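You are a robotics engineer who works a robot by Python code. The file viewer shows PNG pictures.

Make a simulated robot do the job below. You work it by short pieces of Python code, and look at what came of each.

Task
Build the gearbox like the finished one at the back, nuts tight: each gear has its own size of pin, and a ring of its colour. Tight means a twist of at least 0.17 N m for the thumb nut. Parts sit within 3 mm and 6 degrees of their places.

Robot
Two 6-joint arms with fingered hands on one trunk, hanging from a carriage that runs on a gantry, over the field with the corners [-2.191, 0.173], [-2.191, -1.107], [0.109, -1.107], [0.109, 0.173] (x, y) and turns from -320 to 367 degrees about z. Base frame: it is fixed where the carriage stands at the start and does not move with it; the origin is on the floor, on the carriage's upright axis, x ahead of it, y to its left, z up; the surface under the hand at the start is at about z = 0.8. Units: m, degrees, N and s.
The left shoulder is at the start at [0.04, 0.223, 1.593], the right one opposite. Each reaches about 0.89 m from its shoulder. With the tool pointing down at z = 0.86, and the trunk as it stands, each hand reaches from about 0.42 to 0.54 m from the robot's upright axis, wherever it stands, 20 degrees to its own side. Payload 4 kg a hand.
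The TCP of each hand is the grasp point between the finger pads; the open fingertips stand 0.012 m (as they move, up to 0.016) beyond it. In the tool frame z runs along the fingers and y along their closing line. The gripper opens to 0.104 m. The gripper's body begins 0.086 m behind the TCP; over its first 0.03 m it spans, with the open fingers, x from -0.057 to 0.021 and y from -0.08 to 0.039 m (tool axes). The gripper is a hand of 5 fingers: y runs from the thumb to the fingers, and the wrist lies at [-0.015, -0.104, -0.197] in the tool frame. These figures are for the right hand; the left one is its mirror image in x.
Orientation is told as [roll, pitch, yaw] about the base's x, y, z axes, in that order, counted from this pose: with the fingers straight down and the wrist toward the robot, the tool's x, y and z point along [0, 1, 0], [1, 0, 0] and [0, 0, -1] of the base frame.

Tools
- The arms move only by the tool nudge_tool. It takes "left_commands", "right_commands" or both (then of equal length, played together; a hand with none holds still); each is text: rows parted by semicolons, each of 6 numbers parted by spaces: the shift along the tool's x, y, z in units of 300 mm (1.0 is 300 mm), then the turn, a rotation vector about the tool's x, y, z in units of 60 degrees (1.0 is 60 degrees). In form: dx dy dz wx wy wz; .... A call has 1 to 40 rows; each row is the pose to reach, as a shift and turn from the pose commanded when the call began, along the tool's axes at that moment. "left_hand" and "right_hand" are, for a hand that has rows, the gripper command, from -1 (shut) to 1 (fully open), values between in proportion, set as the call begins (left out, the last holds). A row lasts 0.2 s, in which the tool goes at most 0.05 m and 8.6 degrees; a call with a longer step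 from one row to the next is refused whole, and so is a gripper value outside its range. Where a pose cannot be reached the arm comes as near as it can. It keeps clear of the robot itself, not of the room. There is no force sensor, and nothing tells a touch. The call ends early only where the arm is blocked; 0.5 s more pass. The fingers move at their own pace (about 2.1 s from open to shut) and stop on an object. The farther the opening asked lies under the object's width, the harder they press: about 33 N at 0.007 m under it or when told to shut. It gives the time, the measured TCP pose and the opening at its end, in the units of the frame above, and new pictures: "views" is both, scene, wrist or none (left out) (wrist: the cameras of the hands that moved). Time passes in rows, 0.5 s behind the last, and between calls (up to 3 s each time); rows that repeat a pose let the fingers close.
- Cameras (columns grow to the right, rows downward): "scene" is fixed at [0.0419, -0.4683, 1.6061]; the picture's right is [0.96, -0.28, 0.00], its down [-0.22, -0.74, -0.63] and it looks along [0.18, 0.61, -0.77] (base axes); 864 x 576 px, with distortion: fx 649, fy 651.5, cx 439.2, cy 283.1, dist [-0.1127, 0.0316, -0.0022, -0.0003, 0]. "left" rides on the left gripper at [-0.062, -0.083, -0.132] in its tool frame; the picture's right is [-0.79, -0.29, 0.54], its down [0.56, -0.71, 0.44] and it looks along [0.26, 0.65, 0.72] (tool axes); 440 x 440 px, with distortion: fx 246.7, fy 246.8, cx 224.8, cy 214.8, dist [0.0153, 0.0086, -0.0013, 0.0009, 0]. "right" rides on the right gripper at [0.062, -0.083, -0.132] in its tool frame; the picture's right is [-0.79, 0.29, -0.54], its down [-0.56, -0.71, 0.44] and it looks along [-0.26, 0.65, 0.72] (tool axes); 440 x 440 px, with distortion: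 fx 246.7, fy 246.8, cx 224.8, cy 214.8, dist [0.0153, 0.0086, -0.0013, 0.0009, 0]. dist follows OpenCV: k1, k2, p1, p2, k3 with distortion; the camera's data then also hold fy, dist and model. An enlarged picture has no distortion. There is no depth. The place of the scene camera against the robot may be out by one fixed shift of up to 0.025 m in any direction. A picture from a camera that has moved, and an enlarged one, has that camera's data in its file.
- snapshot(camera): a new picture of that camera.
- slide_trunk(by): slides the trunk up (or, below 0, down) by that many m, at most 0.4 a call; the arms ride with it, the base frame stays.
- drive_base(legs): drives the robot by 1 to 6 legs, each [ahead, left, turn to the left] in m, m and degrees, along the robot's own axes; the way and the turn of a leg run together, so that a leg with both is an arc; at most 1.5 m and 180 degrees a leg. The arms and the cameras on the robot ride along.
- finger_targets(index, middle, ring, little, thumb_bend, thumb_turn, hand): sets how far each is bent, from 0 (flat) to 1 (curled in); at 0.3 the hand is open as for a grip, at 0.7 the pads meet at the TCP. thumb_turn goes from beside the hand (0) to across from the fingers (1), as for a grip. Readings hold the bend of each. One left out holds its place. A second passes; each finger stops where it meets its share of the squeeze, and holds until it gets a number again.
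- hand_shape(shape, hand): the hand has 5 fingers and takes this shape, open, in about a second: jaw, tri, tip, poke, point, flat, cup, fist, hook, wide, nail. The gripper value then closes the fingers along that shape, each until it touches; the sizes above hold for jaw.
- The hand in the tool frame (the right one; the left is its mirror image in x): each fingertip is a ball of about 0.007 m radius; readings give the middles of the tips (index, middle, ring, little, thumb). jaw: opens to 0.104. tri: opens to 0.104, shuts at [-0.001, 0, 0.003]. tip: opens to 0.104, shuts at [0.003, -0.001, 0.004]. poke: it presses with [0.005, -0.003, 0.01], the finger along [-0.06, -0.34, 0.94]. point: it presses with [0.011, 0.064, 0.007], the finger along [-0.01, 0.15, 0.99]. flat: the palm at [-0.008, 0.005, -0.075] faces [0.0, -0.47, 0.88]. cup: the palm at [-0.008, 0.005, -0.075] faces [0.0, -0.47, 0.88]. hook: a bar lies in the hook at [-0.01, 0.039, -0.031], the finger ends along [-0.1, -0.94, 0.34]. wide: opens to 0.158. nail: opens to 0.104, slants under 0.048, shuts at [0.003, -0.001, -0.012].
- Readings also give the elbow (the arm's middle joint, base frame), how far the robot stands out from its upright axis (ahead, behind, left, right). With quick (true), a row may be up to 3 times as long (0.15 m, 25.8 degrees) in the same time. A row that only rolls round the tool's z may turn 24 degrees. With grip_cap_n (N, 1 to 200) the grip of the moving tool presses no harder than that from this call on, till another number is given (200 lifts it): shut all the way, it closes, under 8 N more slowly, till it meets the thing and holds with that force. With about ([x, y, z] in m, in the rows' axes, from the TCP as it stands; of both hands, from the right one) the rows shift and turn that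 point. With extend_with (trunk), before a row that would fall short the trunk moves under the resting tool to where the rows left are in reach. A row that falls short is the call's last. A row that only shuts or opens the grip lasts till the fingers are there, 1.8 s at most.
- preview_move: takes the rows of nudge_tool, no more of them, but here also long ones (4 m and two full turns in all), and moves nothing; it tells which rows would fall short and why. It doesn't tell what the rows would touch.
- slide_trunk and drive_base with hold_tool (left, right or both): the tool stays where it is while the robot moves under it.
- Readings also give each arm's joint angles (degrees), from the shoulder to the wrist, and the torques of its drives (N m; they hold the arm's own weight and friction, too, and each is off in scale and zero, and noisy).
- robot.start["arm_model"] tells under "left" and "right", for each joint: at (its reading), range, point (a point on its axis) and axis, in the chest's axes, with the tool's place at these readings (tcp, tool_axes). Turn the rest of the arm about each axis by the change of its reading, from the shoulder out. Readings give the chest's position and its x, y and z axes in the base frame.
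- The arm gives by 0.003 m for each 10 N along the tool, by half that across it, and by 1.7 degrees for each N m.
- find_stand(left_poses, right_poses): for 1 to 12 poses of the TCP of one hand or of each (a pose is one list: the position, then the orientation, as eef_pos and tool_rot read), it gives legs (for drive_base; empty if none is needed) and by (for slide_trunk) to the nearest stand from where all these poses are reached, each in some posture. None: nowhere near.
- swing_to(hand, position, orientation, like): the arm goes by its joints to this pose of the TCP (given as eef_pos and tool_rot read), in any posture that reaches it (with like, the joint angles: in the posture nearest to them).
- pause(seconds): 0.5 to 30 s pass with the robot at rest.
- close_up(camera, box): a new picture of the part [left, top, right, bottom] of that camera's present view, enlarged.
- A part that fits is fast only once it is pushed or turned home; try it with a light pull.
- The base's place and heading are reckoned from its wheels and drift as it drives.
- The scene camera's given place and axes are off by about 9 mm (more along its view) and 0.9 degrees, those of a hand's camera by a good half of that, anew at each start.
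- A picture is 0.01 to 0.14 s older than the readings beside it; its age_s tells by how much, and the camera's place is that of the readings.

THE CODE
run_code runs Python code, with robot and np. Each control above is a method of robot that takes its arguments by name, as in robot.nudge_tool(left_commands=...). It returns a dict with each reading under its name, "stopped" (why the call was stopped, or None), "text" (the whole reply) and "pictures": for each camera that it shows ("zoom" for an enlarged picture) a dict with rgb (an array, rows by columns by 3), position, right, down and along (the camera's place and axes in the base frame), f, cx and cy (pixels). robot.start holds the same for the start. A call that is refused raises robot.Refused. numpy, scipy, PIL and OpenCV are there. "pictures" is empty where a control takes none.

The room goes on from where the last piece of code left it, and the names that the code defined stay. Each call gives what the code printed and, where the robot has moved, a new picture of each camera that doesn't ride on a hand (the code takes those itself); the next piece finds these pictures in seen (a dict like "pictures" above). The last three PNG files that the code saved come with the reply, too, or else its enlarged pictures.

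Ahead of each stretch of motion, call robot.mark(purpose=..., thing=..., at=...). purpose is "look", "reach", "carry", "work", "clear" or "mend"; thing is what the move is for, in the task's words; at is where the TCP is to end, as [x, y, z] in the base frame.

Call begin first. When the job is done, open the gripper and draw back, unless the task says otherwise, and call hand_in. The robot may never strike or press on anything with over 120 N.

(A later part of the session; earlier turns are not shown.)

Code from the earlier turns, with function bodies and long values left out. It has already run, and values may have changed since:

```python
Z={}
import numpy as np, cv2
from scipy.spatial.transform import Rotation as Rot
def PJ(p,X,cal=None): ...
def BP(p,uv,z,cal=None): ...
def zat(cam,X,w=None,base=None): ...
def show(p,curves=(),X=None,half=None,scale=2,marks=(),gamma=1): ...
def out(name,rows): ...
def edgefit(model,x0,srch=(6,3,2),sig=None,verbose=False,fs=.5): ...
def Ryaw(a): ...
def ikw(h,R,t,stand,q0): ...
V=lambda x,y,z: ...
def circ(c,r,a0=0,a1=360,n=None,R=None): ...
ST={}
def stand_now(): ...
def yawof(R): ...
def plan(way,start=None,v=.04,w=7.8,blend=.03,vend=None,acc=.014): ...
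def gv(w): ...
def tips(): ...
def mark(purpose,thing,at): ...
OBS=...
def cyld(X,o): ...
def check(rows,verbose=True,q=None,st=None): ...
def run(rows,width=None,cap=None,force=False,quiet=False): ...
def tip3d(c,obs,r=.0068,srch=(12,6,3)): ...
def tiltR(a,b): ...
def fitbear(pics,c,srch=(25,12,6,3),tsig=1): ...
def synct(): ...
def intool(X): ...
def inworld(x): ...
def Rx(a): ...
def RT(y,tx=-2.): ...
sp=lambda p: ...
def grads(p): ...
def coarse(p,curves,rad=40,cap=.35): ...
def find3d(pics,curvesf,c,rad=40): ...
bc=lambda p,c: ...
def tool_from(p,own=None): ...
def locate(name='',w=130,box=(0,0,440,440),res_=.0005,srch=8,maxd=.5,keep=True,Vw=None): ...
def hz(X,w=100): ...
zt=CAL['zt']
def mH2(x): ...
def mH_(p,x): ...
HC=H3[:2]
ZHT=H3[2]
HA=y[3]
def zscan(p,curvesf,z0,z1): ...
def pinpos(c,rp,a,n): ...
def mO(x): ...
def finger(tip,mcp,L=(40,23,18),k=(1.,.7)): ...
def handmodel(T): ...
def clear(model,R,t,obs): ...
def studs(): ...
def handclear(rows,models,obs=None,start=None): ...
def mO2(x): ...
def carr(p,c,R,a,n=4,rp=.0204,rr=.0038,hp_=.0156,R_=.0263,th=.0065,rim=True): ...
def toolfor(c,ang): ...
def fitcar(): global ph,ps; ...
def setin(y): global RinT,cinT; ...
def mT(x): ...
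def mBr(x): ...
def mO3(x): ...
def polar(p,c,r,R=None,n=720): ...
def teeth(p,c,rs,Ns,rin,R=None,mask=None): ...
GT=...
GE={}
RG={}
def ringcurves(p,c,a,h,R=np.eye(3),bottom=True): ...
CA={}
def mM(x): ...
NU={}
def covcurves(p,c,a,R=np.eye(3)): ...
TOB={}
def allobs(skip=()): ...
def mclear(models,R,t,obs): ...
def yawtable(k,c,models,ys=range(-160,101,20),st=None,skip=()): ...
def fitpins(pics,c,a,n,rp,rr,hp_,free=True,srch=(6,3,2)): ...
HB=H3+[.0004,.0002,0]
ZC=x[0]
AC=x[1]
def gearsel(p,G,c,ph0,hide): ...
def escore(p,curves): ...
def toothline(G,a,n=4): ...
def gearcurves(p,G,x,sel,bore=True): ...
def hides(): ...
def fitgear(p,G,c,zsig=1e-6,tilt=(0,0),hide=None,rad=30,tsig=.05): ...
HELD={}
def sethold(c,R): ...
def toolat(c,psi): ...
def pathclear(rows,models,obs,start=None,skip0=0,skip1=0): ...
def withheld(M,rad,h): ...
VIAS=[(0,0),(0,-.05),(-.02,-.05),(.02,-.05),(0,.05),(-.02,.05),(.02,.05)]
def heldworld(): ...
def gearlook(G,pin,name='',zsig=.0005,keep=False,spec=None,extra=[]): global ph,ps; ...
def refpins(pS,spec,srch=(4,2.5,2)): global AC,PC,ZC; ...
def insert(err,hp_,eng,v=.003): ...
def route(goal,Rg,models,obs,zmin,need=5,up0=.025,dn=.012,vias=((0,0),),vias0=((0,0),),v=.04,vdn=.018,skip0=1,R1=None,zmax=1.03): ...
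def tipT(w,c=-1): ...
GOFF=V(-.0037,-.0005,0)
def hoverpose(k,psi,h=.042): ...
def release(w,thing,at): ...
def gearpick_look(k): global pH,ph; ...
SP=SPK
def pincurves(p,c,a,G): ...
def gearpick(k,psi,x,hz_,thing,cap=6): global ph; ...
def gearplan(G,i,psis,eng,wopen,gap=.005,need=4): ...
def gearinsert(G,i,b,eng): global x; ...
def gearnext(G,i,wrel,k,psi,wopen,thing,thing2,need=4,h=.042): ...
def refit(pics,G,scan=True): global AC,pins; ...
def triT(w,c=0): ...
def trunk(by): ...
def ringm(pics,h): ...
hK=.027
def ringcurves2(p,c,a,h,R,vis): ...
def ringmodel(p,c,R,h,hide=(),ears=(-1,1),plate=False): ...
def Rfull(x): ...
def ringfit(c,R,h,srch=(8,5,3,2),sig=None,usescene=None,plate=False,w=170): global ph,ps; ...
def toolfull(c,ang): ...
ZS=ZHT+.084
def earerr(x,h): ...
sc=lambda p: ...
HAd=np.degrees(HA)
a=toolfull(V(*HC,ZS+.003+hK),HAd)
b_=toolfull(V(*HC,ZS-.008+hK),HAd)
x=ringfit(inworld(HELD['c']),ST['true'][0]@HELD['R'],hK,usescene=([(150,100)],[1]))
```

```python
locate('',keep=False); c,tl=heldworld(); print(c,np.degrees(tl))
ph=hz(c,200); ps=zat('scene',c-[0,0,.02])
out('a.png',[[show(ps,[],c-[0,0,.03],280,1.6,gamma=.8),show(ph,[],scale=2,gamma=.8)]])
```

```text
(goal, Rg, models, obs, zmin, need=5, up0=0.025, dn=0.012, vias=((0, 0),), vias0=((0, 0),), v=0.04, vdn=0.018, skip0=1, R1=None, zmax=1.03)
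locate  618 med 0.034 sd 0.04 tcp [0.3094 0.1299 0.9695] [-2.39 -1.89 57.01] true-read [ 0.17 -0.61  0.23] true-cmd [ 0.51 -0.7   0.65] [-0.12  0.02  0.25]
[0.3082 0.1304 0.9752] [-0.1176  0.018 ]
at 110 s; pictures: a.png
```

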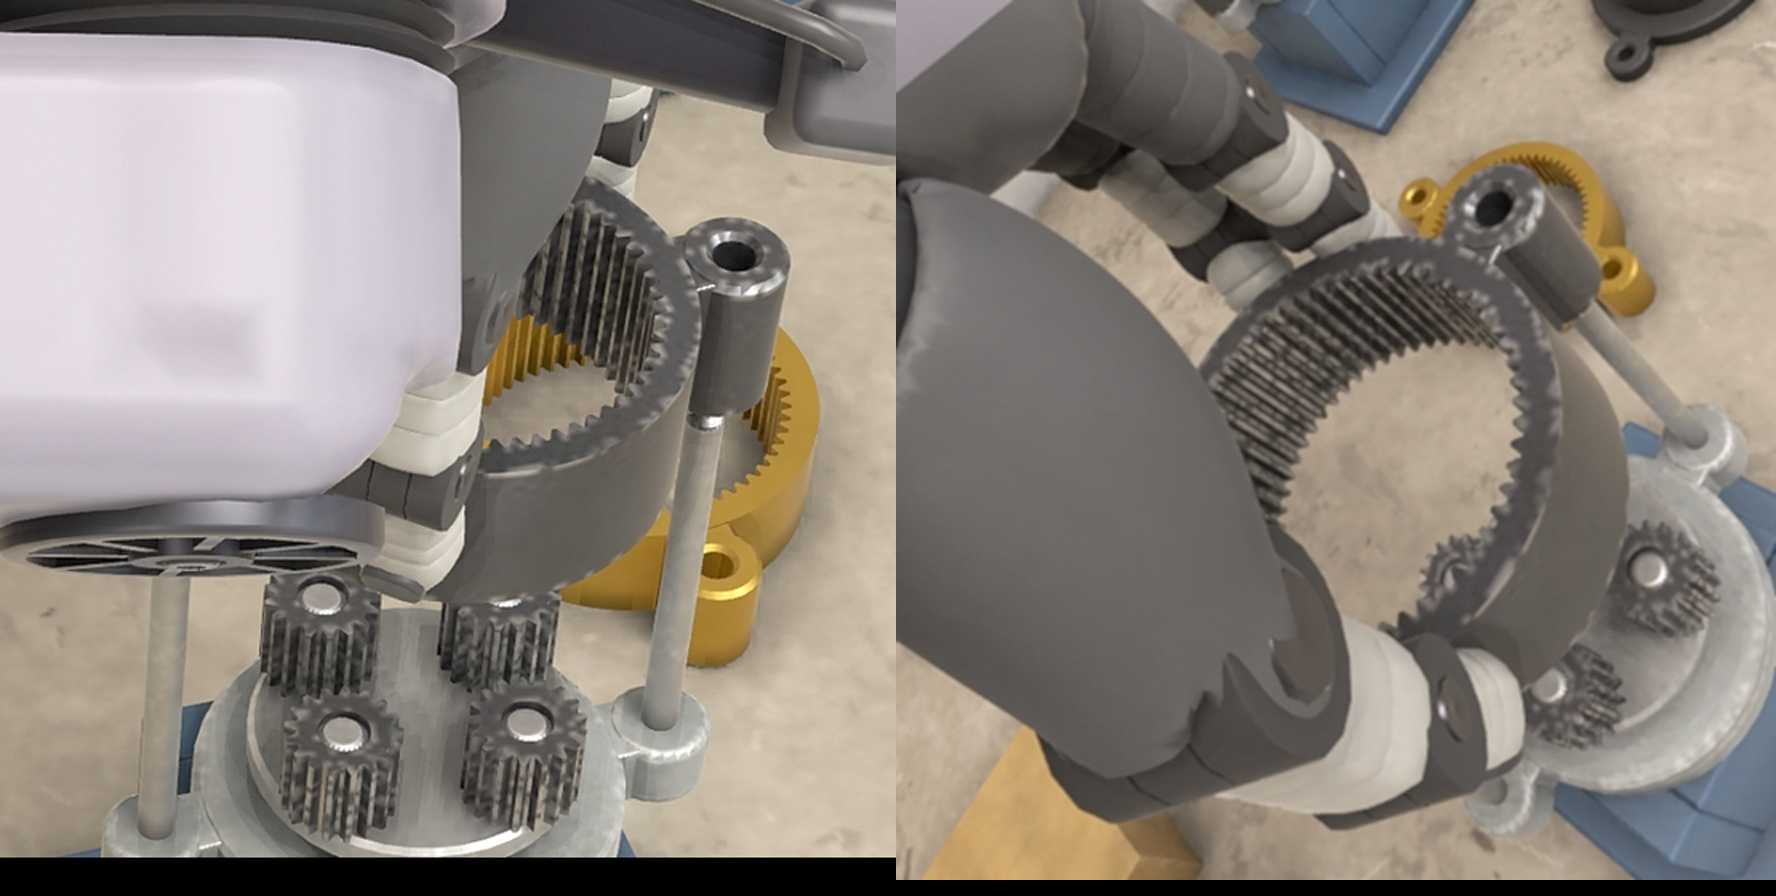

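```python
synct(); R,t=ST['cmd']; c,_=heldworld(); d=V(HC[0]-c[0],HC[1]-c[1],0)*.9; print(d)
zb=c[2]-hK
g=t+d+[0,0,ZHT+.020-zb]
mark('carry','black ring',g-[0,0,.02])
rows=plan([(t+d-[0,0,.008],R,.005),(g+[0,0,.011],R,.009),(g,R,.004)],blend=.002); run(rows); tips()
locate('',keep=False); c,tl=heldworld(); print(c,c[2]-hK-ZHT,np.degrees(tl))
x=ringfit(c,ST['true'][0]@HELD['R'],hK,usescene=([(150,100)],[1]))
```

```text
[-0.0005  0.0006  0.    ]
rows 9 margin 20 sv 0.117 err 0.0000 maxdq 2 elbow zmin 1.18 ymax 0.08 [-27.  -2. 102. -42. -64.  86.] clear (0.052, 'wrist-studA')
t=112.6 tcp [0.3099 0.1305 0.9125] rpy [-2.6  -1.9  57.18] meas-cmd mm [ 0.9 -0.  -0.4] deg [-0.1  -0.18  0.16] w 0.0698
tips [[-8.5, 39.1, 6.9], [9.6, 38.6, 4.5], [26.4, -3.7, -64.6], [43.6, -6.2, -71.0], [0.4, -38.6, 3.5]] bend [0.43, 0.46, 1.0, 1.0, 0.46, 0.99]
locate  705 med 0.038 sd 0.03 tcp [0.3089 0.1307 0.9132] [-2.4  -1.89 56.98] true-read [-0.62 -0.31  0.32] true-cmd [-0.1   0.2   0.35] [-0.01 -0.01 -0.03]
[0.3077 0.1312 0.919 ] 0.020350223463878603 [-0.1269  0.011 ]
median res px 0.39
ring [0.3078 0.1311 0.9188] [0.18 0.49 0.43] in tool [ 0.9  -0.08 -5.64]
at 113 s; pictures: scene, a.png
```

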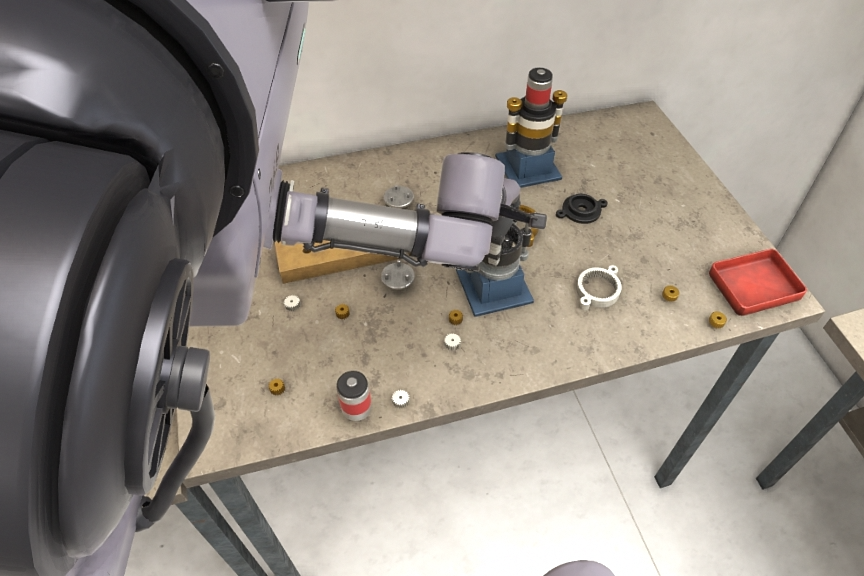

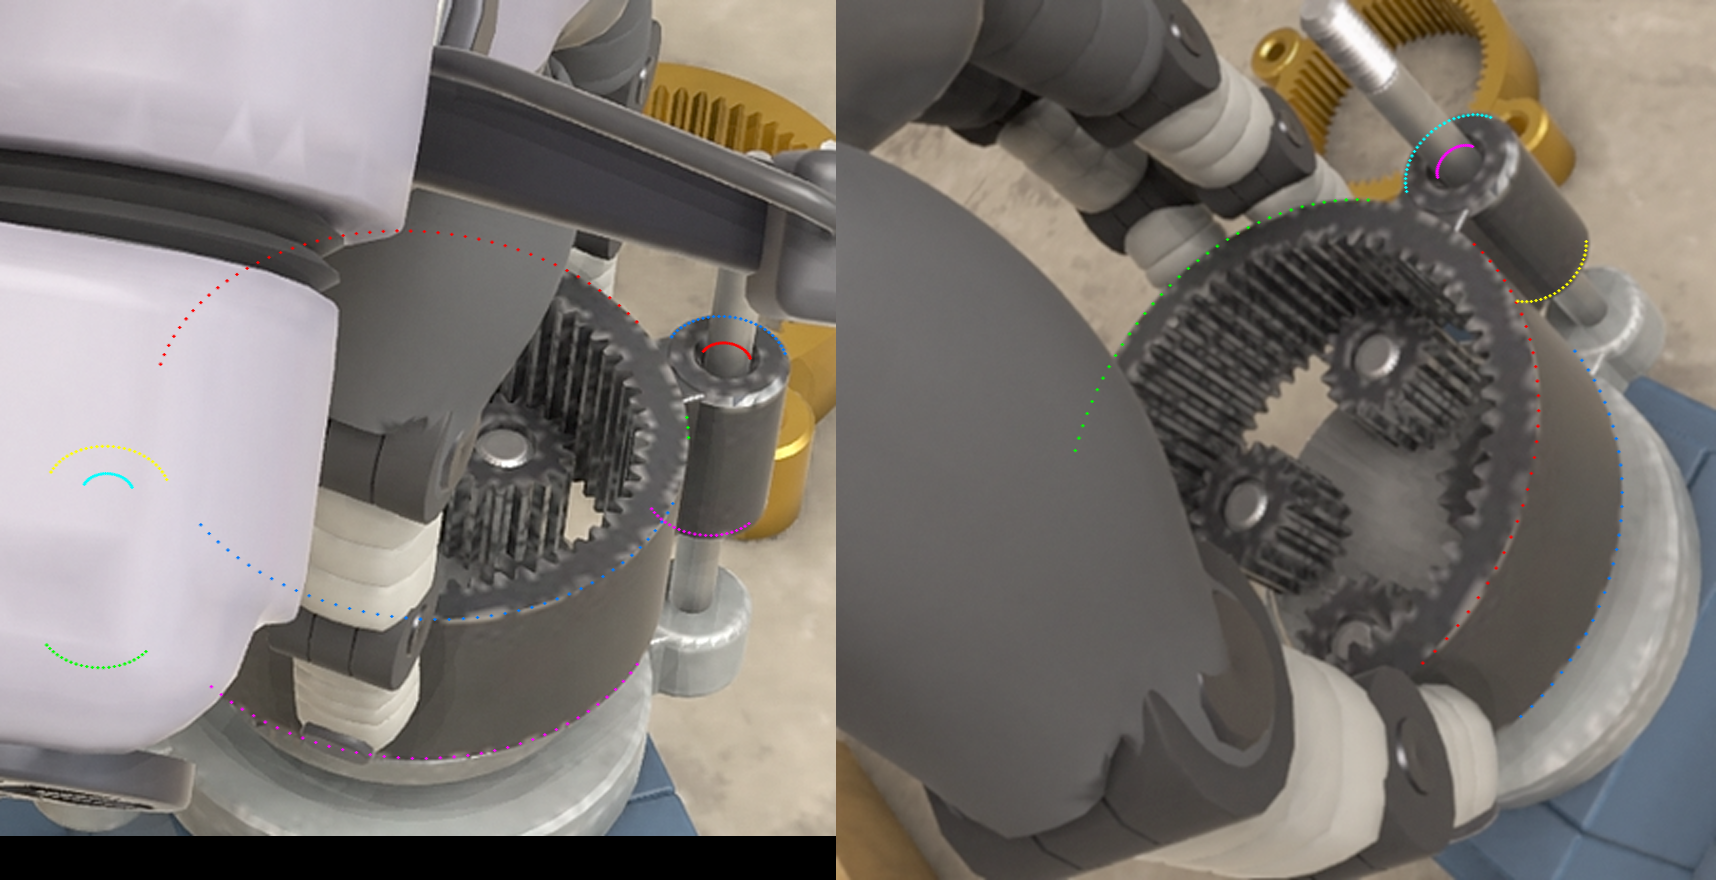

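```python
synct(); R,t=ST['cmd']; g=t+[0,0,ZHT+hK-x[2]-.0012]
Mh=handmodel(np.array(ST['rd']['left_fingertips'])*1e3)
print(mclear([Mh,handmodel(triT(78))],R,g,{k:OBS[k] for k in ('studA','studB')}))
rows=plan([(g+[0,0,.004],R,.008),(g,R,.003)],blend=.002); run(rows); tips()
locate('',keep=False); c,tl=heldworld(); print(c,c[2]-hK-ZHT,np.degrees(tl))
x=ringfit(c,ST['true'][0]@HELD['R'],hK,usescene=([(150,100)],[1])); print('top-ZHT',x[2]-ZHT)
```

```text
(1, 'studA')
rows 4 margin 21 sv 0.114 err 0.0000 maxdq 2 elbow zmin 1.17 ymax 0.08 [-26.  -2.  97. -43. -62.  89.] clear (0.033, 'wrist-studA')
t=113.7 tcp [0.3097 0.1291 0.8915] rpy [-2.6  -1.9  57.18] meas-cmd mm [ 0.8 -1.6 -0.3] deg [-0.1  -0.17  0.19] w 0.0692
tips [[-8.5, 39.1, 6.9], [9.6, 38.6, 4.5], [26.4, -3.7, -64.6], [43.6, -6.2, -71.0], [0.5, -39.7, 3.2]] bend [0.44, 0.47, 1.0, 1.0, 0.46, 1.0]
locate  702 med 0.036 sd 0.03 tcp [0.3088 0.1307 0.893 ] [-2.42 -1.89 57.04] true-read [-0.61 -0.01  0.51] true-cmd [-0.01  0.01  1.18] [-0.01 -0.01  0.06]
[0.3077 0.1312 0.8987] 9.705070783216918e-05 [-0.1339 -0.0018]
median res px 0.37
ring [0.3076 0.1312 0.8986] [ 0.21  0.16 -0.24] in tool [ 1.07 -0.07 -5.65]
top-ZHT 0.026977738127166417
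at 114 s; pictures: scene, a.png
```

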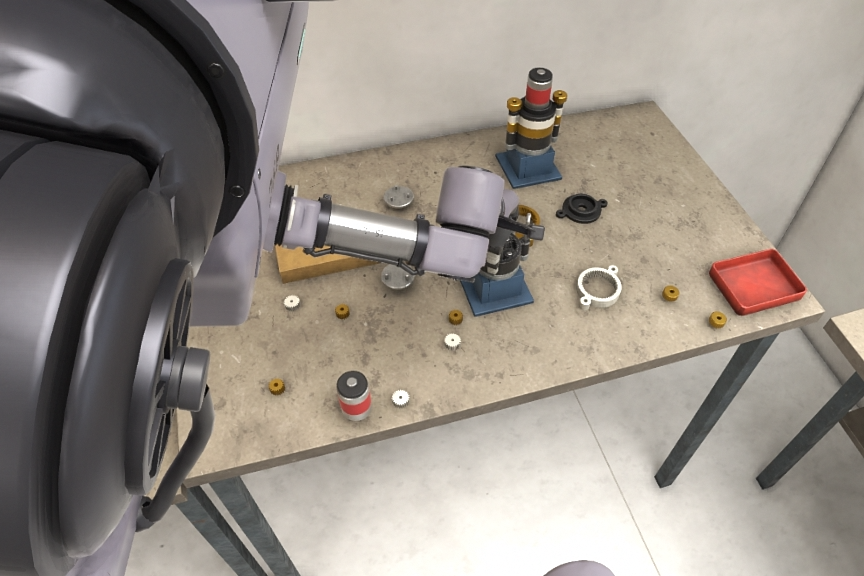

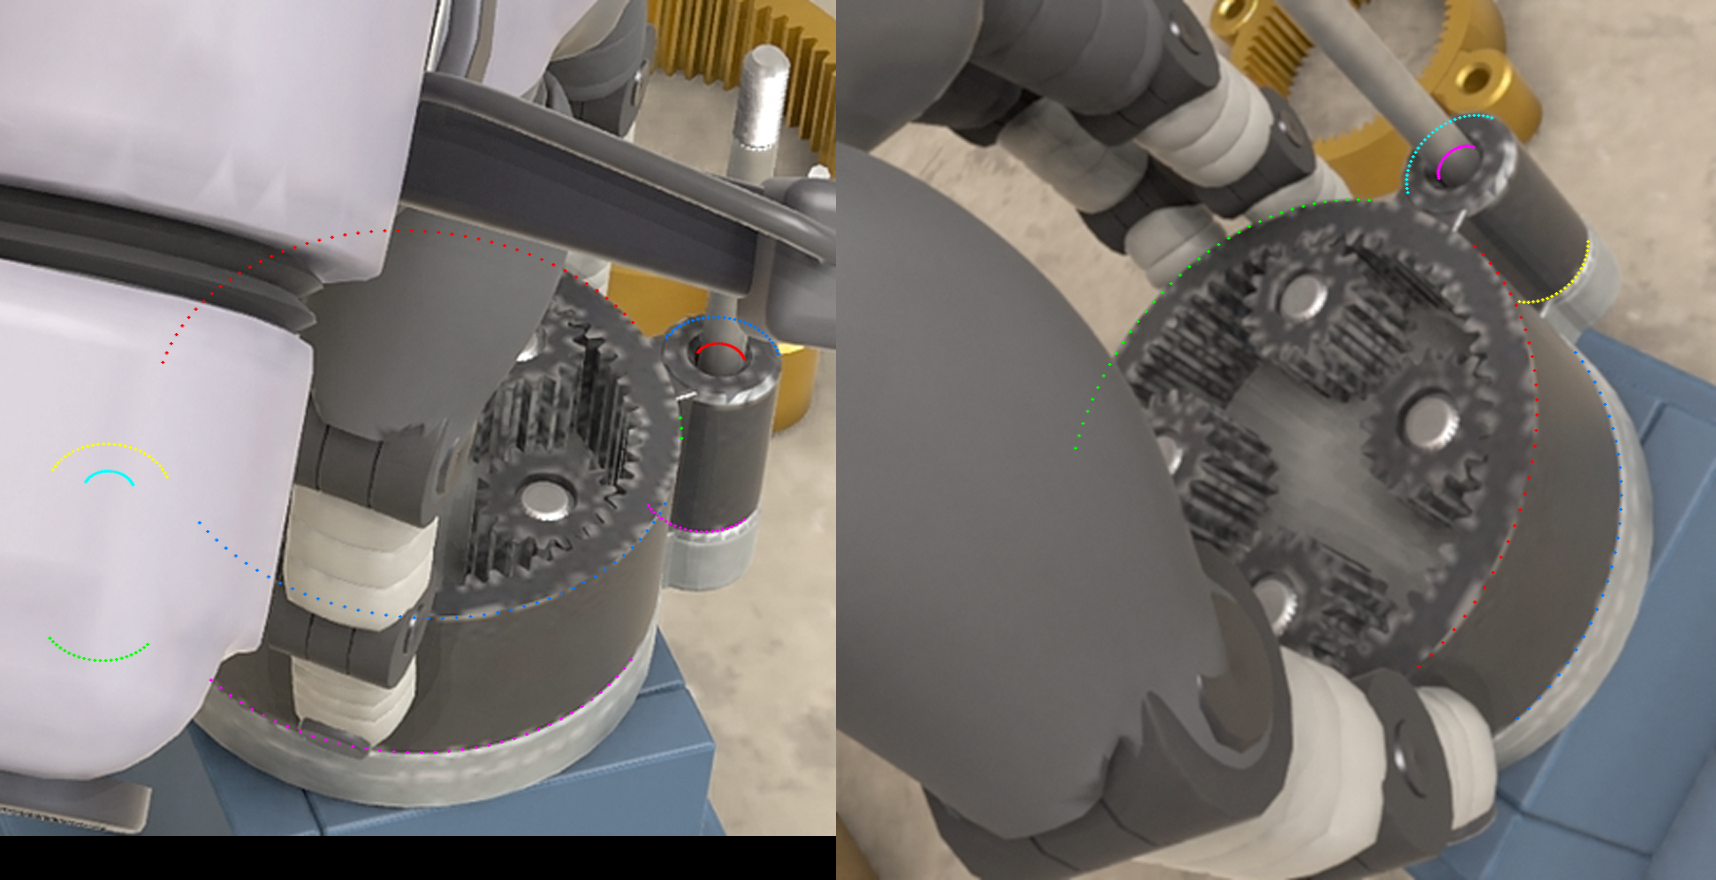

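```python
ZK=ZHT+.027
for k in ('pin0','pin1','pin2','pin3','disc'): OBS.pop(k,None)
OBS['housing']=(HC,.035,ZK); OBS['earA']=(OBS['studA'][0],.008,ZK); OBS['earB']=(OBS['studB'][0],.008,ZK)
for k in ('studA','studB','earA','earB','ref'): OBS[k]=(np.array(OBS[k][0]),)+tuple(OBS[k][1:])
TOB['foot']=(HC,.05,zt+.007)
ys=range(-180,121,20)
yawtable('cM',CA['cM']['c'],[handmodel(triT(68,-4))],ys)
for k in ('g1','g2','g3','w1','w2','w3'):
    yawtable(k,V(*GE[k]['c'][:2],zt+.012),[handmodel(tipT(34))],ys)
yawtable('housing',V(*HC,ZK+.012),[handmodel(triT(58,-4))],ys,skip=('stand',))
yawtable('cS',CA['cS']['c'],[handmodel(triT(68,-4))],ys)
print(Z.keys())
```

```text
cM:  -180:[m2 s108 c32] -160:[m10 s108 c37] -140:[m24 s108 c20] -120:[m29 s106 c4blk80] -100:[m22 s93 c-8blk80] -80:[m16 s65 c-7blk70] -60:[m11 s42 c-2blk70] -40:[m8 s35 c8blk60] -20:[m9 s34 c23] 20:[m11 s33 c17] 40:[m14 s60 c12] 60:[m19 s88 c-5blk80] 80:[m20 s113 c-8blk80] 100:[m20 s131 c-8blk70] 120:[m18 s139 c-6blk70]
g1:  -180:[m4 s110 c29] -160:[m15 s109 c31] -140:[m22 s110 c34] -120:[m17 s106 c43] -100:[m11 s88 c37] -80:[m7 s63 c33] -60:[m3 s42 c29] -40:[m1 s24 c32] -20:[m2 s33 c33] 20:[m3 s45 c27] 40:[m5 s58 c25] 60:[m9 s76 c32] 80:[m11 s98 c36] 100:[m10 s118 c32] 120:[m12 s135 c34]
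g2:  -160:[m1 s118 c-7stand] -140:[m12 s120 c-7stand] -120:[m26 s123 c-2earA] -100:[m39 s116 c-5studA] -80:[m32 s99 c-10studA] -60:[m27 s82 c-8stand] -40:[m24 s73 c-8stand] -20:[m23 s68 c-9earA] 0:[m22 s20 c-7earA] 20:[m18 s43 c-3stand] 40:[m13 s71 c-9stand] 60:[m10 s96 c-7stand] 80:[m8 s116 c0w2] 100:[m9 s128 c7w2] 120:[m11 s131 c16]
g3:  -160:[m10 s115 c42] -140:[m12 s113 c46] -120:[m8 s112 c45] -100:[m3 s103 c39]
w1:  -180:[m4 s111 c36] -160:[m15 s110 c24] -140:[m11 s109 c13] -120:[m6 s97 c6blk10] -100:[m2 s73 c1blk00] 60:[m1 s70 c6blk10] 80:[m4 s86 c0blk00] 100:[m9 s107 c-5blk00] 120:[m13 s127 c2blk00]
w2:  -160:[m0 s126 c14] -140:[m10 s127 c5g2] -120:[m24 s126 c-1g2] -100:[m37 s117 c0g2] -80:[m31 s105 c8g2] -60:[m27 s90 c17] -40:[m23 s81 c24] -20:[m20 s69 c19] 0:[m14 s16 c18] 20:[m11 s44 c19] 40:[m6 s71 c12] 60:[m3 s95 c1g2] 80:[m2 s114 c-4g2] 100:[m3 s125 c0g2] 120:[m5 s129 c10g2]
w3:  -180:[m2 s128 c-9motor] -160:[m5 s119 c-9motor] -140:[m12 s115 c-3motor] -120:[m19 s115 c8motor] -100:[m21 s114 c17] -80:[m20 s110 c21] -60:[m16 s94 c18] -40:[m9 s76 c5motor] -20:[m1 s45 c-7motor] 0:[m8 s20 c-13motor] 20:[m1 s45 c-8motor]
housing:  -140:[m4 s100 c4studA] -120:[m22 s96 c3studB] -100:[m34 s88 c-6studB] -80:[m29 s78 c-8studB] -60:[m25 s75 c-2studB] -40:[m23 s88 c3studB] -20:[m23 s100 c-6studB] 0:[m24 s102 c-12studA] 20:[m26 s95 c-9studB] 40:[m22 s106 c4studB] 60:[m18 s121 c2studA] 80:[m17 s132 c-6studA] 100:[m11 s141 c-8studA]
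cS:  -140:[m7 s38 c6blk81] -120:[m16 s28 c5blk81] -100:[m27 s28 c9blk81] -80:[m32 s39 c20] -60:[m25 s52 c36] -40:[m10 s63 c52] 40:[m14 s36 c15] 60:[m18 s79 c8blk81] 80:[m24 s111 c14] 100:[m30 s124 c28] 120:[m26 s116 c35]
dict_keys(['w1', 'w2', 'w3', 'g1', 'g2', 'g3', 'k1', 'k2', 'k3', 'k4', 'motor', 'cS', 'cM', 'cO', 'housing', 'ringG', 'ringW', 'ringK', 'cover', 'bearing', 'n1', 'n2'])
at 114 s; pictures: none, as the robot has not moved
```

```python
import itertools
def anglesearch(zc,rp,rr,hp,G,tcp_h,psis,wrel,As=range(0,120,5),eng=None):
    eng=eng or hp-.003
    M=[handmodel(tipT(wrel,0)),handmodel(tipT(G['ro']*2e3-1,0))]
    st={k:OBS[k] for k in ('studA','studB')}
    for a in As:
        P=pinpos(V(*HC,zc),rp,np.radians(a),3); tab={}
        for i in range(3):
            for psi in psis:
                R=RT(psi,-1); t=V(P[i][0],P[i][1],zc+hp-eng+tcp_h)-Ryaw(psi)@GOFF
                s=mclear(M,R,t,st)[0]
                tab[i,psi]=(s,{j:(mclear(M,R,t,{'g':(P[j][:2],G['ro'],zc+G['h'])})[0],mclear(M,R,t,{'g':(P[j][:2],rr,zc+hp)})[0]) for j in range(3) if j!=i})
        best=[]
        for od in itertools.permutations(range(3)):
            r=[]
            for n,i in enumerate(od):
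                r.append(max((min([tab[i,p][0]-1]+[v[0 if j in od[:n] else 1] for j,v in tab[i,p][1].items()]),p) for p in psis))
            best.append((min(q[0] for q in r),sum(q[0] for q in r),od,r))
        print(a,max(best))
anglesearch(ZK+.007,.019,.0029,.0124,GT['g'],.0115,range(-140,-39,10),25)
out('a.png',[[show(Z['cM'],scale=1.3),show(Z['cS'],scale=1.3)]])
```

```text
0 (-2, 5, (1, 0, 2), [(7, -50), (-2, -130), (0, -110)])
5 (-2, 3, (0, 2, 1), [(-2, -140), (3, -90), (2, -120)])
10 (-2, 5, (1, 0, 2), [(7, -40), (-2, -140), (0, -100)])
15 (-2, 2, (0, 2, 1), [(-2, -140), (1, -80), (3, -110)])
20 (-1, 4, (0, 2, 1), [(-1, -140), (1, -40), (4, -110)])
25 (-2, 4, (0, 2, 1), [(-2, -140), (1, -80), (5, -110)])
30 (-3, 6, (2, 1, 0), [(4, -90), (5, -110), (-3, -140)])
35 (-4, 5, (2, 1, 0), [(3, -90), (6, -110), (-4, -70)])
40 (-4, 7, (2, 1, 0), [(5, -120), (6, -110), (-4, -40)])
45 (-3, 8, (2, 1, 0), [(5, -120), (6, -110), (-3, -40)])
50 (-1, 11, (2, 1, 0), [(5, -110), (7, -110), (-1, -40)])
55 (0, 15, (1, 2, 0), [(9, -60), (6, -110), (0, -40)])
60 (2, 16, (2, 1, 0), [(6, -110), (8, -110), (2, -40)])
65 (2, 12, (1, 0, 2), [(8, -50), (2, -40), (2, -110)])
70 (3, 13, (1, 0, 2), [(7, -50), (3, -40), (3, -110)])
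75 (3, 13, (1, 0, 2), [(6, -50), (4, -40), (3, -110)])
80 (2, 10, (1, 0, 2), [(5, -50), (3, -40), (2, -110)])
85 (1, 8, (1, 0, 2), [(6, -140), (1, -40), (1, -110)])
90 (1, 11, (1, 0, 2), [(8, -140), (2, -70), (1, -120)])
95 (1, 8, (1, 0, 2), [(6, -130), (1, -70), (1, -120)])
100 (0, 10, (1, 0, 2), [(8, -130), (2, -60), (0, -120)])
105 (-1, 7, (0, 1, 2), [(5, -70), (3, -140), (-1, -120)])
110 (-1, 7, (0, 2, 1), [(7, -60), (-1, -130), (1, -50)])
115 (-2, 3, (0, 2, 1), [(5, -60), (-2, -130), (0, -50)])
at 114 s; pictures: none, as the robot has not moved
```

```python
anglesearch(ZK+.007,.019,.0029,.0124,GT['g'],.0115,range(-140,-39,10),25,As=range(0,120,10),eng=.007)
print()
anglesearch(ZK+.007,.019,.0029,.0124,GT['g'],.0115,list(range(-140,-39,10))+list(range(40,121,10)),25,As=range(0,120,10),eng=.007)
print(Z['cM']['rgb'].shape)
out('a.png',[[show(Z['cM'],[],CA['cM']['c'],200,2),show(Z['cS'],[],CA['cS']['c'],200,2)]])
```

```text
0 (-1, 6, (1, 0, 2), [(7, -50), (-1, -140), (0, -50)])
10 (-1, 7, (0, 2, 1), [(-1, -140), (4, -80), (4, -110)])
20 (-1, 8, (0, 2, 1), [(-1, -140), (3, -80), (6, -110)])
30 (-2, 8, (2, 1, 0), [(5, -90), (5, -100), (-2, -140)])
40 (-2, 10, (2, 0, 1), [(6, -120), (-2, -140), (6, -100)])
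50 (0, 13, (2, 1, 0), [(6, -110), (7, -100), (0, -40)])
60 (2, 18, (1, 2, 0), [(9, -60), (7, -110), (2, -40)])
70 (4, 16, (1, 0, 2), [(8, -100), (4, -50), (4, -110)])
80 (3, 14, (1, 0, 2), [(7, -90), (4, -40), (3, -110)])
90 (2, 13, (1, 0, 2), [(8, -140), (3, -70), (2, -110)])
100 (0, 11, (1, 0, 2), [(8, -130), (3, -60), (0, -120)])
110 (0, 9, (0, 2, 1), [(7, -60), (0, -130), (2, -50)])

0 (4, 16, (1, 2, 0), [(7, -50), (4, -120), (5, 90)])
10 (4, 18, (2, 1, 0), [(8, -100), (4, 70), (6, 120)])
20 (4, 17, (2, 1, 0), [(7, -90), (6, -110), (4, 120)])
30 (3, 16, (0, 2, 1), [(8, 40), (3, 110), (5, -100)])
40 (4, 16, (2, 0, 1), [(6, -120), (4, 40), (6, -100)])
50 (4, 17, (2, 0, 1), [(7, 120), (4, 50), (6, -100)])
60 (4, 17, (2, 0, 1), [(7, -110), (4, 60), (6, -90)])
70 (4, 19, (0, 1, 2), [(8, 80), (7, -50), (4, 70)])
80 (5, 16, (0, 2, 1), [(6, 90), (5, 70), (5, -50)])
90 (3, 17, (1, 0, 2), [(8, -140), (3, -70), (6, 70)])
100 (4, 16, (0, 1, 2), [(6, 60), (4, -140), (6, 80)])
110 (4, 17, (0, 1, 2), [(7, -60), (4, -130), (6, 80)])
(576, 864, 3)
at 114 s; pictures: a.png
```

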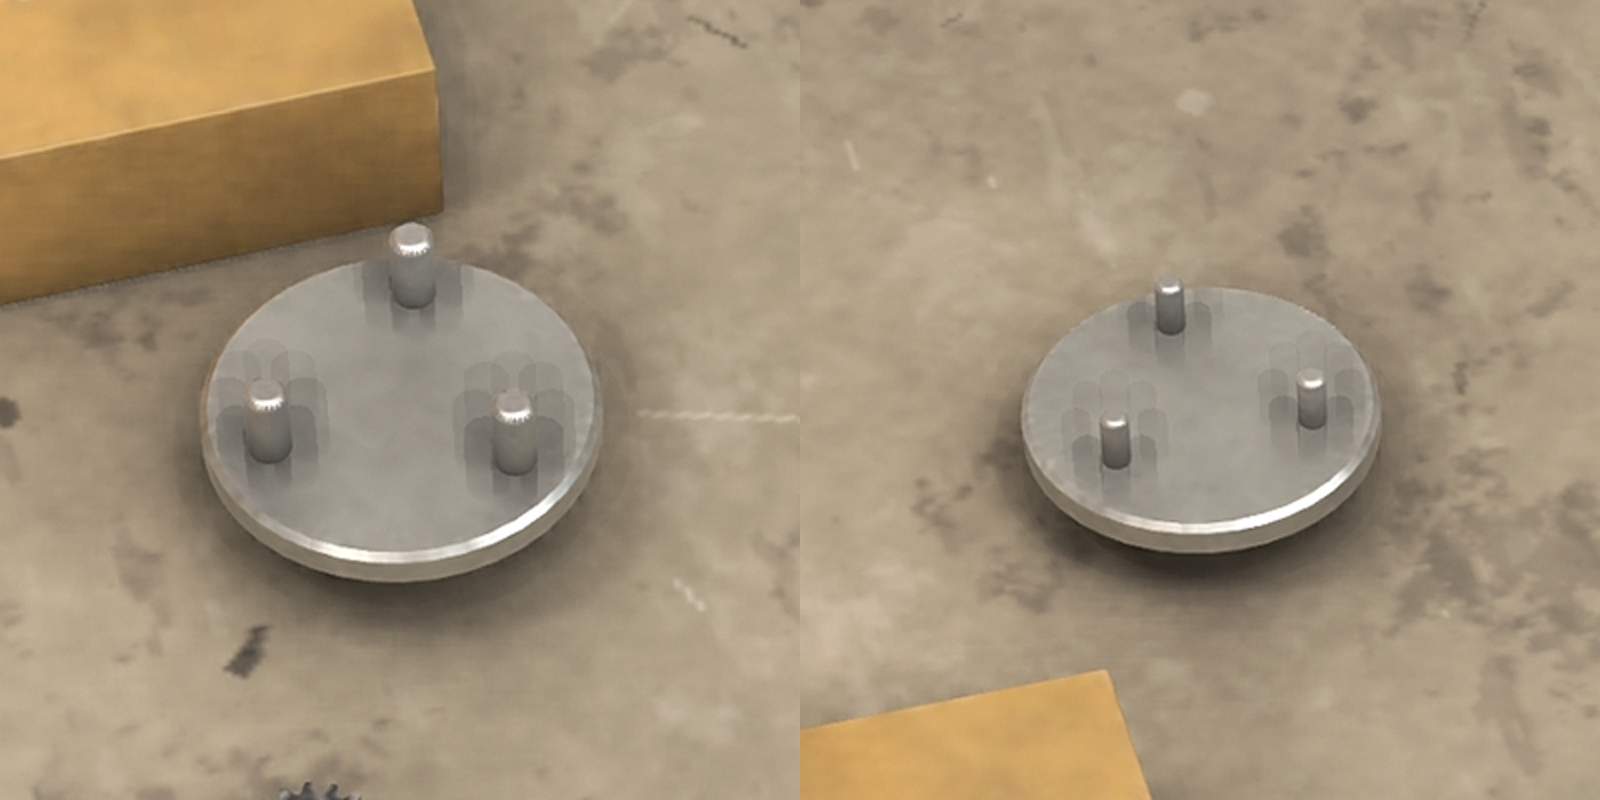

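```python
p=Z['cM']; q0=PJ(p,CA['cM']['c']); f=lambda u,v:np.array([q0[0]+(u-400)/2,q0[1]+(v-400)/2])
b0=BP(p,f(441,211),zt); b1=BP(p,f(0,303),zt); print(b0,b1)
for h in (.028,.030,.032,.034): print(h,BP(p,f(433,70),zt+h))
for k in [k for k in TOB if k.startswith('blk')]:
    if k[-1]=='0': TOB[k]=(np.array([TOB[k][0][0]-.006,.262]),.02,zt+.032)
for i,xx in enumerate(np.arange(.11,.1761,.004)): TOB['bf%d'%i]=(np.array([xx,b0[1]+.004]),.004,zt+.032)
yawtable('cM',CA['cM']['c'],[handmodel(triT(64,-4))],range(30,91,10))
yawtable('housing',V(*HC,ZK+.0125),[handmodel(triT(57,-4))],range(30,76,5),skip=('stand',))
p=Z['housing']; out('a.png',[[show(p,[],scale=1.6)]])
```

```text
[0.1779 0.2319 0.8016] [0.1149 0.2322 0.8016]
0.028 [0.1782 0.2328 0.8296]
0.03 [0.1779 0.231  0.8316]
0.032 [0.1775 0.2292 0.8336]
0.034 [0.1771 0.2274 0.8356]
cM:  30:[m12 s46 c19] 40:[m14 s60 c12] 50:[m17 s75 c3bf16] 60:[m19 s88 c-5bf16] 70:[m21 s101 c-8bf15] 80:[m20 s113 c-8bf12] 90:[m20 s123 c-7bf10]
housing:  30:[m25 s99 c-3studB] 35:[m24 s102 c0studB] 40:[m22 s106 c4studB] 45:[m21 s109 c6studA] 50:[m20 s113 c4studA] 55:[m19 s117 c3studA] 60:[m18 s121 c2studA] 65:[m18 s124 c-1studA] 70:[m17 s127 c-3studA] 75:[m17 s130 c-4studA]
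at 114 s; pictures: a.png
```

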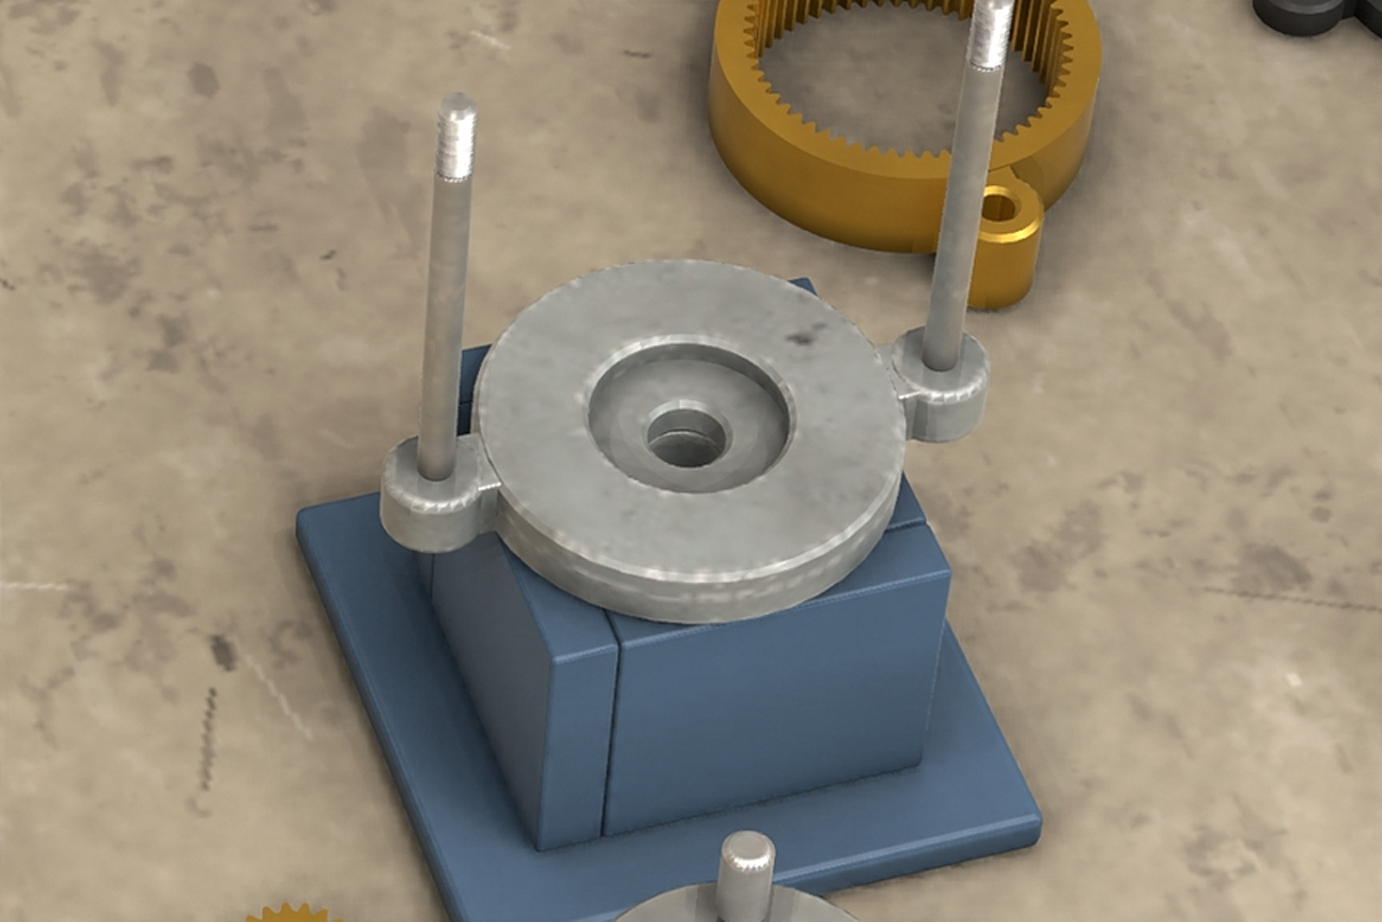

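```python
p=Z['housing']
for uv,z in (((555,658),ZHT-.01),((950,571),ZHT-.01),((540,850),zt+.007),((919,765),zt+.007),((1040,818),zt+.007),((297,512),zt+.007)):
    print(np.round((BP(p,np.array(uv)/1.6,z)[:2]-HC)*1e3,1))
TOB['stand']=(HC,.036,ZHT-.01)
for i,(a,b) in enumerate(((1,1),(1,-1),(-1,1),(-1,-1))):
    TOB['stand%d'%(i+2)]=(HC+.027*np.array([a,b]),.012,ZHT-.01); TOB['foot%d'%(i+2)]=(HC+.036*np.array([a,b]),.02,zt+.007)
def Ry_(a): return Rot.from_rotvec([0,np.radians(a),0]).as_matrix()
print(Ryaw(0), Ry_(10)@V(0,0,-1))
def leantable(k,c,models,ys,leans=(0,),tx=-1,skip=()):
    for ly in leans:
        s='%s lean %d:'%(k,ly)
        for y in ys:
            R=RT(y,tx)@Ry_(ly); t=c-R@GOFF; q,e,mg,sv,P=ikw('left',R,t,stand_now(),[-20,20,100,0,-50,0])
            if e>1e-4: continue
            cl=min(mclear(models,R,t+[0,0,dz],allobs((k,)+tuple(skip))) for dz in (0,.02)); w=check([(R,t)],False,q=q)
            s+=' %d:[m%d s%d c%d%s a%d]'%(y,mg,sv*1e3,cl[0],cl[1] if cl[0]<12 else '',w[6]*1e3)
        print(s)
leantable('g2',V(*GE['g2']['c'][:2],zt+.012),[handmodel(tipT(32))],list(range(-150,-19,10))+[100,110,120],(0,6,12))
```

```text
[-34.  -35.1]
[ 32.4 -35.4]
[-32.6 -32.5]
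[ 33.8 -33. ]
[ 49.  -49.1]
[-49.2  48.8]
[[ 0.  1.  0.]
 [ 1.  0.  0.]
 [ 0.  0. -1.]] [-0.1736  0.     -0.9848]
g2 lean 0: -150:[m13 s121 c-6stand5 a-8] -140:[m18 s123 c-4foot5 a-13] -130:[m23 s124 c-1foot5 a-23] -120:[m29 s125 c-1earA a-34] -110:[m36 s123 c-2w2 a-40] -100:[m43 s118 c-2w2 a-34] -90:[m41 s109 c-9studA a-23] -80:[m38 s100 c-8stand5 a-13] -70:[m36 s92 c-10studA a-3] -60:[m33 s84 c-10studA a6] -50:[m31 s79 c-8stand5 a16] -40:[m30 s76 c-9housing a24] -30:[m29 s75 c-10earA a33] -20:[m28 s72 c-10earA a40] 100:[m11 s129 c5w2 a71] 110:[m12 s132 c8w2 a59] 120:[m13 s133 c12 a47]
g2 lean 6: -150:[m16 s123 c-5foot5 a-17] -140:[m22 s125 c-4foot5 a-27] -130:[m28 s126 c-1earA a-37] -120:[m35 s125 c-1w2 a-40] -110:[m42 s119 c-2w2 a-30] -100:[m41 s111 c-3studA a-20] -90:[m38 s102 c-9studA a-11] -80:[m35 s93 c-9studA a-1] -70:[m33 s86 c-7stand5 a8] -60:[m31 s80 c-8stand5 a17] -50:[m29 s77 c-8stand5 a25] -40:[m28 s76 c-4stand5 a33] -30:[m28 s74 c-4housing a41] -20:[m25 s57 c-5earA a47] 100:[m12 s133 c5w2 a63] 110:[m13 s134 c8w2 a53] 120:[m14 s133 c12 a40]
g2 lean 12: -150:[m20 s123 c-5foot5 a-31] -140:[m26 s125 c-3foot5 a-40] -130:[m33 s124 c-1foot5 a-37] -120:[m40 s119 c-1w2 a-27] -110:[m41 s112 c-3w2 a-17] -100:[m38 s102 c-3studA a-7] -90:[m35 s93 c-3studA a3] -80:[m33 s85 c1stand5 a12] -70:[m31 s79 c-1stand5 a20] -60:[m29 s75 c-4stand5 a29] -50:[m28 s74 c-5stand5 a36] -40:[m28 s72 c-1stand5 a43] -30:[m25 s59 c3earA a50] -20:[m23 s25 c2earA a56] 100:[m13 s132 c5earA a54] 110:[m14 s132 c8earA a47] 120:[m15 s130 c12 a34]
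at 114 s; pictures: none, as the robot has not moved
```

```python
def ordersearch(zc,rp,rr,hp,G,tcp_h,sets,wrel,As,eng,leans=(0,)):
    M=[handmodel(tipT(wrel,0)),handmodel(tipT(G['ro']*2e3-1,0))]; st={k:OBS[k] for k in ('studA','studB')}
    allp=sorted({p for S in sets for s in S for p in s})
    for a in As:
        P=pinpos(V(*HC,zc),rp,np.radians(a),3); tab={}
        for i in range(3):
            for psi in allp:
              for ly in leans:
                R=RT(psi,-1)@Ry_(ly); t=V(P[i][0],P[i][1],zc+hp-eng+tcp_h)-R@GOFF
                tab[i,psi,ly]=(mclear(M,R,t,st)[0],{j:(mclear(M,R,t,{'g':(P[j][:2],G['ro'],zc+G['h'])})[0],mclear(M,R,t,{'g':(P[j][:2],rr,zc+hp)})[0]) for j in range(3) if j!=i})
        for S in sets:
            best=[]
            for od in itertools.permutations(range(3)):
                r=[max((min([tab[i,p,ly][0]-1]+[v[0 if j in od[:n] else 1] for j,v in tab[i,p,ly][1].items()]),-abs(ly),p,ly) for p in S[n] for ly in leans) for n,i in enumerate(od)]
                best.append((min(q[0] for q in r),sum(q[0] for q in r),od,[(q[0],)+q[2:] for q in r]))
            print(a,max(best))
POS=list(range(40,121,10)); NEG=list(range(-140,-39,10))
ordersearch(ZK+.007,.019,.0029,.0124,GT['g'],.0115,[(POS,POS,NEG),(POS,NEG,NEG)],25,(60,65,70,75,80,90),.007,leans=(0,8))
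```

```text
60 (4, 17, (2, 0, 1), [(4, 120, 0), (4, 60, 0), (9, -80, 8)])
60 (4, 23, (0, 1, 2), [(8, 70, 0), (11, -60, 8), (4, -120, 8)])
65 (5, 19, (2, 0, 1), [(5, 80, 8), (5, 60, 8), (9, -70, 8)])
65 (4, 21, (0, 1, 2), [(7, 80, 0), (10, -60, 8), (4, -120, 8)])
70 (4, 21, (0, 2, 1), [(8, 80, 0), (4, 70, 0), (9, -70, 8)])
70 (4, 21, (0, 2, 1), [(8, 80, 0), (4, -110, 0), (9, -70, 8)])
75 (5, 21, (2, 0, 1), [(9, 80, 8), (5, 70, 8), (7, -60, 8)])
75 (5, 19, (0, 2, 1), [(7, 80, 0), (5, -110, 8), (7, -60, 8)])
80 (6, 22, (2, 0, 1), [(10, 80, 8), (6, 40, 8), (6, -60, 8)])
80 (4, 18, (0, 2, 1), [(8, 90, 8), (4, -110, 8), (6, -60, 8)])
90 (4, 20, (2, 0, 1), [(10, 90, 8), (6, 50, 8), (4, -60, 8)])
90 (3, 17, (2, 0, 1), [(10, 90, 8), (3, -90, 8), (4, -60, 8)])
at 114 s; pictures: none, as the robot has not moved
```

```python
synct(); R,t=ST['cmd']; cM=CA['cM']['c']
st={k:OBS[k] for k in ('studA','studB')}
for w in (69,75,78): print(w,[mclear([handmodel(triT(w))],R,t+[0,0,dz],st) for dz in (0,.01,.02,.03,.05)])
TOFFc=V(.0015,-.0045,0)
goal=cM+[0,0,.036]-Ryaw(40)@TOFFc; Rg=RT(40,-1)
Mo=handmodel(triT(76))
ob=allobs(); [ob.pop(k) for k in ('housing','earA','earB')]
rows=route(goal,Rg,[Mo],ob,ZS+.012+.006,need=1,vias0=((0,0),(0,0)),skip0=2); check(rows)
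for r in rows: print(r[1],round(yawof(r[0])),mclear([Mo],*r,ob))
```

```text
69 [(2, 'studA'), (2, 'studA'), (2, 'studA'), (6, 'studA'), (21, 'studA')]
75 [(2, 'studA'), (2, 'studA'), (2, 'studA'), (6, 'studA'), (21, 'studA')]
78 [(2, 'studA'), (2, 'studA'), (2, 'studA'), (6, 'studA'), (21, 'studA')]
route z 0.974 ((0, 0), (0, 0)) clear (9, 'studA', 2) rows 12
rows 12 margin 14 sv 0.069 err 0.0000 maxdq 8 elbow zmin 1.17 ymax 0.15 [-49.   6.  96. -51. -37.  98.] clear (0.042, 'wrist-studA')
[0.3088 0.1307 0.9022] 57 (2, 'studA')
[0.3088 0.1307 0.922 ] 57 (5, 'studA')
[0.3088 0.1307 0.9429] 57 (21, 'studA')
[0.3067 0.1315 0.9648] 57 (25, 'studB')
[0.2788 0.1416 0.9736] 53 (21, 'studA')
[0.2432 0.1545 0.9728] 49 (43, 'studA')
[0.2126 0.1656 0.961 ] 45 (51, 'studA')
[0.1925 0.1729 0.9384] 43 (63, 'studA')
[0.1802 0.1774 0.9128] 42 (66, 'cM')
[0.169  0.1814 0.8876] 40 (42, 'cM')
[0.1649 0.1829 0.8679] 40 (24, 'cM')
[0.1649 0.1829 0.8596] 40 (17, 'cM')
at 114 s; pictures: none, as the robot has not moved
```

```python
release(.077,'black ring',rows[3][1]); mark('reach','carrier with the medium pins',cM)
run(rows)
locate('overcM',keep=True)
ph=hz(cM,150); pK=zat('scene',V(*HC,ZK)); ps=Z['cM']
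SPM=(3,.019,.0029,.0124)
def carrfit(pics,c,a,spec,R_=.0263,th=.0065,sig=None,srch=(8,5,3,2),tilt=(0,0),rim=True):
    m=lambda x:[(p,q) for p in pics for q in carr(p,x[:3],tiltR(x[3],x[4]),x[5],*spec,R_=R_,th=th,rim=rim)]
    x=edgefit(m,[*c,*tilt,a],srch=srch,sig=sig,verbose=True); print('carrier',x[:3],'h %.2f'%((x[2]-zt)*1e3),np.round(np.degrees(x[3:]),2)); return x,m
cv=carr(ph,cM,np.eye(3),CA['cM']['a'],*SPM)
out('a.png',[[show(pK,[circ(V(*HC,ZK),.035)],V(*HC,ZK),220,1.9,gamma=.8),show(ph,cv,scale=2,gamma=.8)]])
```

```text
rows 1 margin 21 sv 0.114 err 0.0000 maxdq 0 elbow zmin 1.17 ymax 0.08 [-26.  -2.  97. -43. -62.  89.] clear (0.034, 'wrist-studA')
t=114.8 tcp [0.3088 0.131  0.8903] rpy [-2.6  -1.9  57.18] meas-cmd mm [-0.1  0.3 -2.7] deg [-0.09 -0.16  0.13] w 0.0773
tips [[-8.2, 40.7, 7.0], [10.2, 40.9, 4.4], [26.4, -3.7, -64.6], [43.6, -6.2, -71.0], [0.2, -43.4, 2.9]] bend [0.42, 0.44, 1.0, 1.0, 0.42, 0.99]
rows 12 margin 14 sv 0.069 err 0.0000 maxdq 8 elbow zmin 1.17 ymax 0.15 [-49.   6.  96. -51. -37.  98.] clear (0.042, 'wrist-studA')
t=117.6 tcp [0.1669 0.1838 0.8574] rpy [ 0.3  -1.1  39.98] meas-cmd mm [ 2.   0.9 -2.2] deg [ 0.29  0.12 -0.02] w 0.0779
locate overcM 610 med 0.040 sd 0.03 tcp [0.1661 0.1836 0.8585] [ 0.37 -1.09 40.04] true-read [-0.52 -0.12  1.26] true-cmd [ 1.18  0.67 -1.14] [0.35 0.17 0.05]
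at 118 s; pictures: scene, a.png
```

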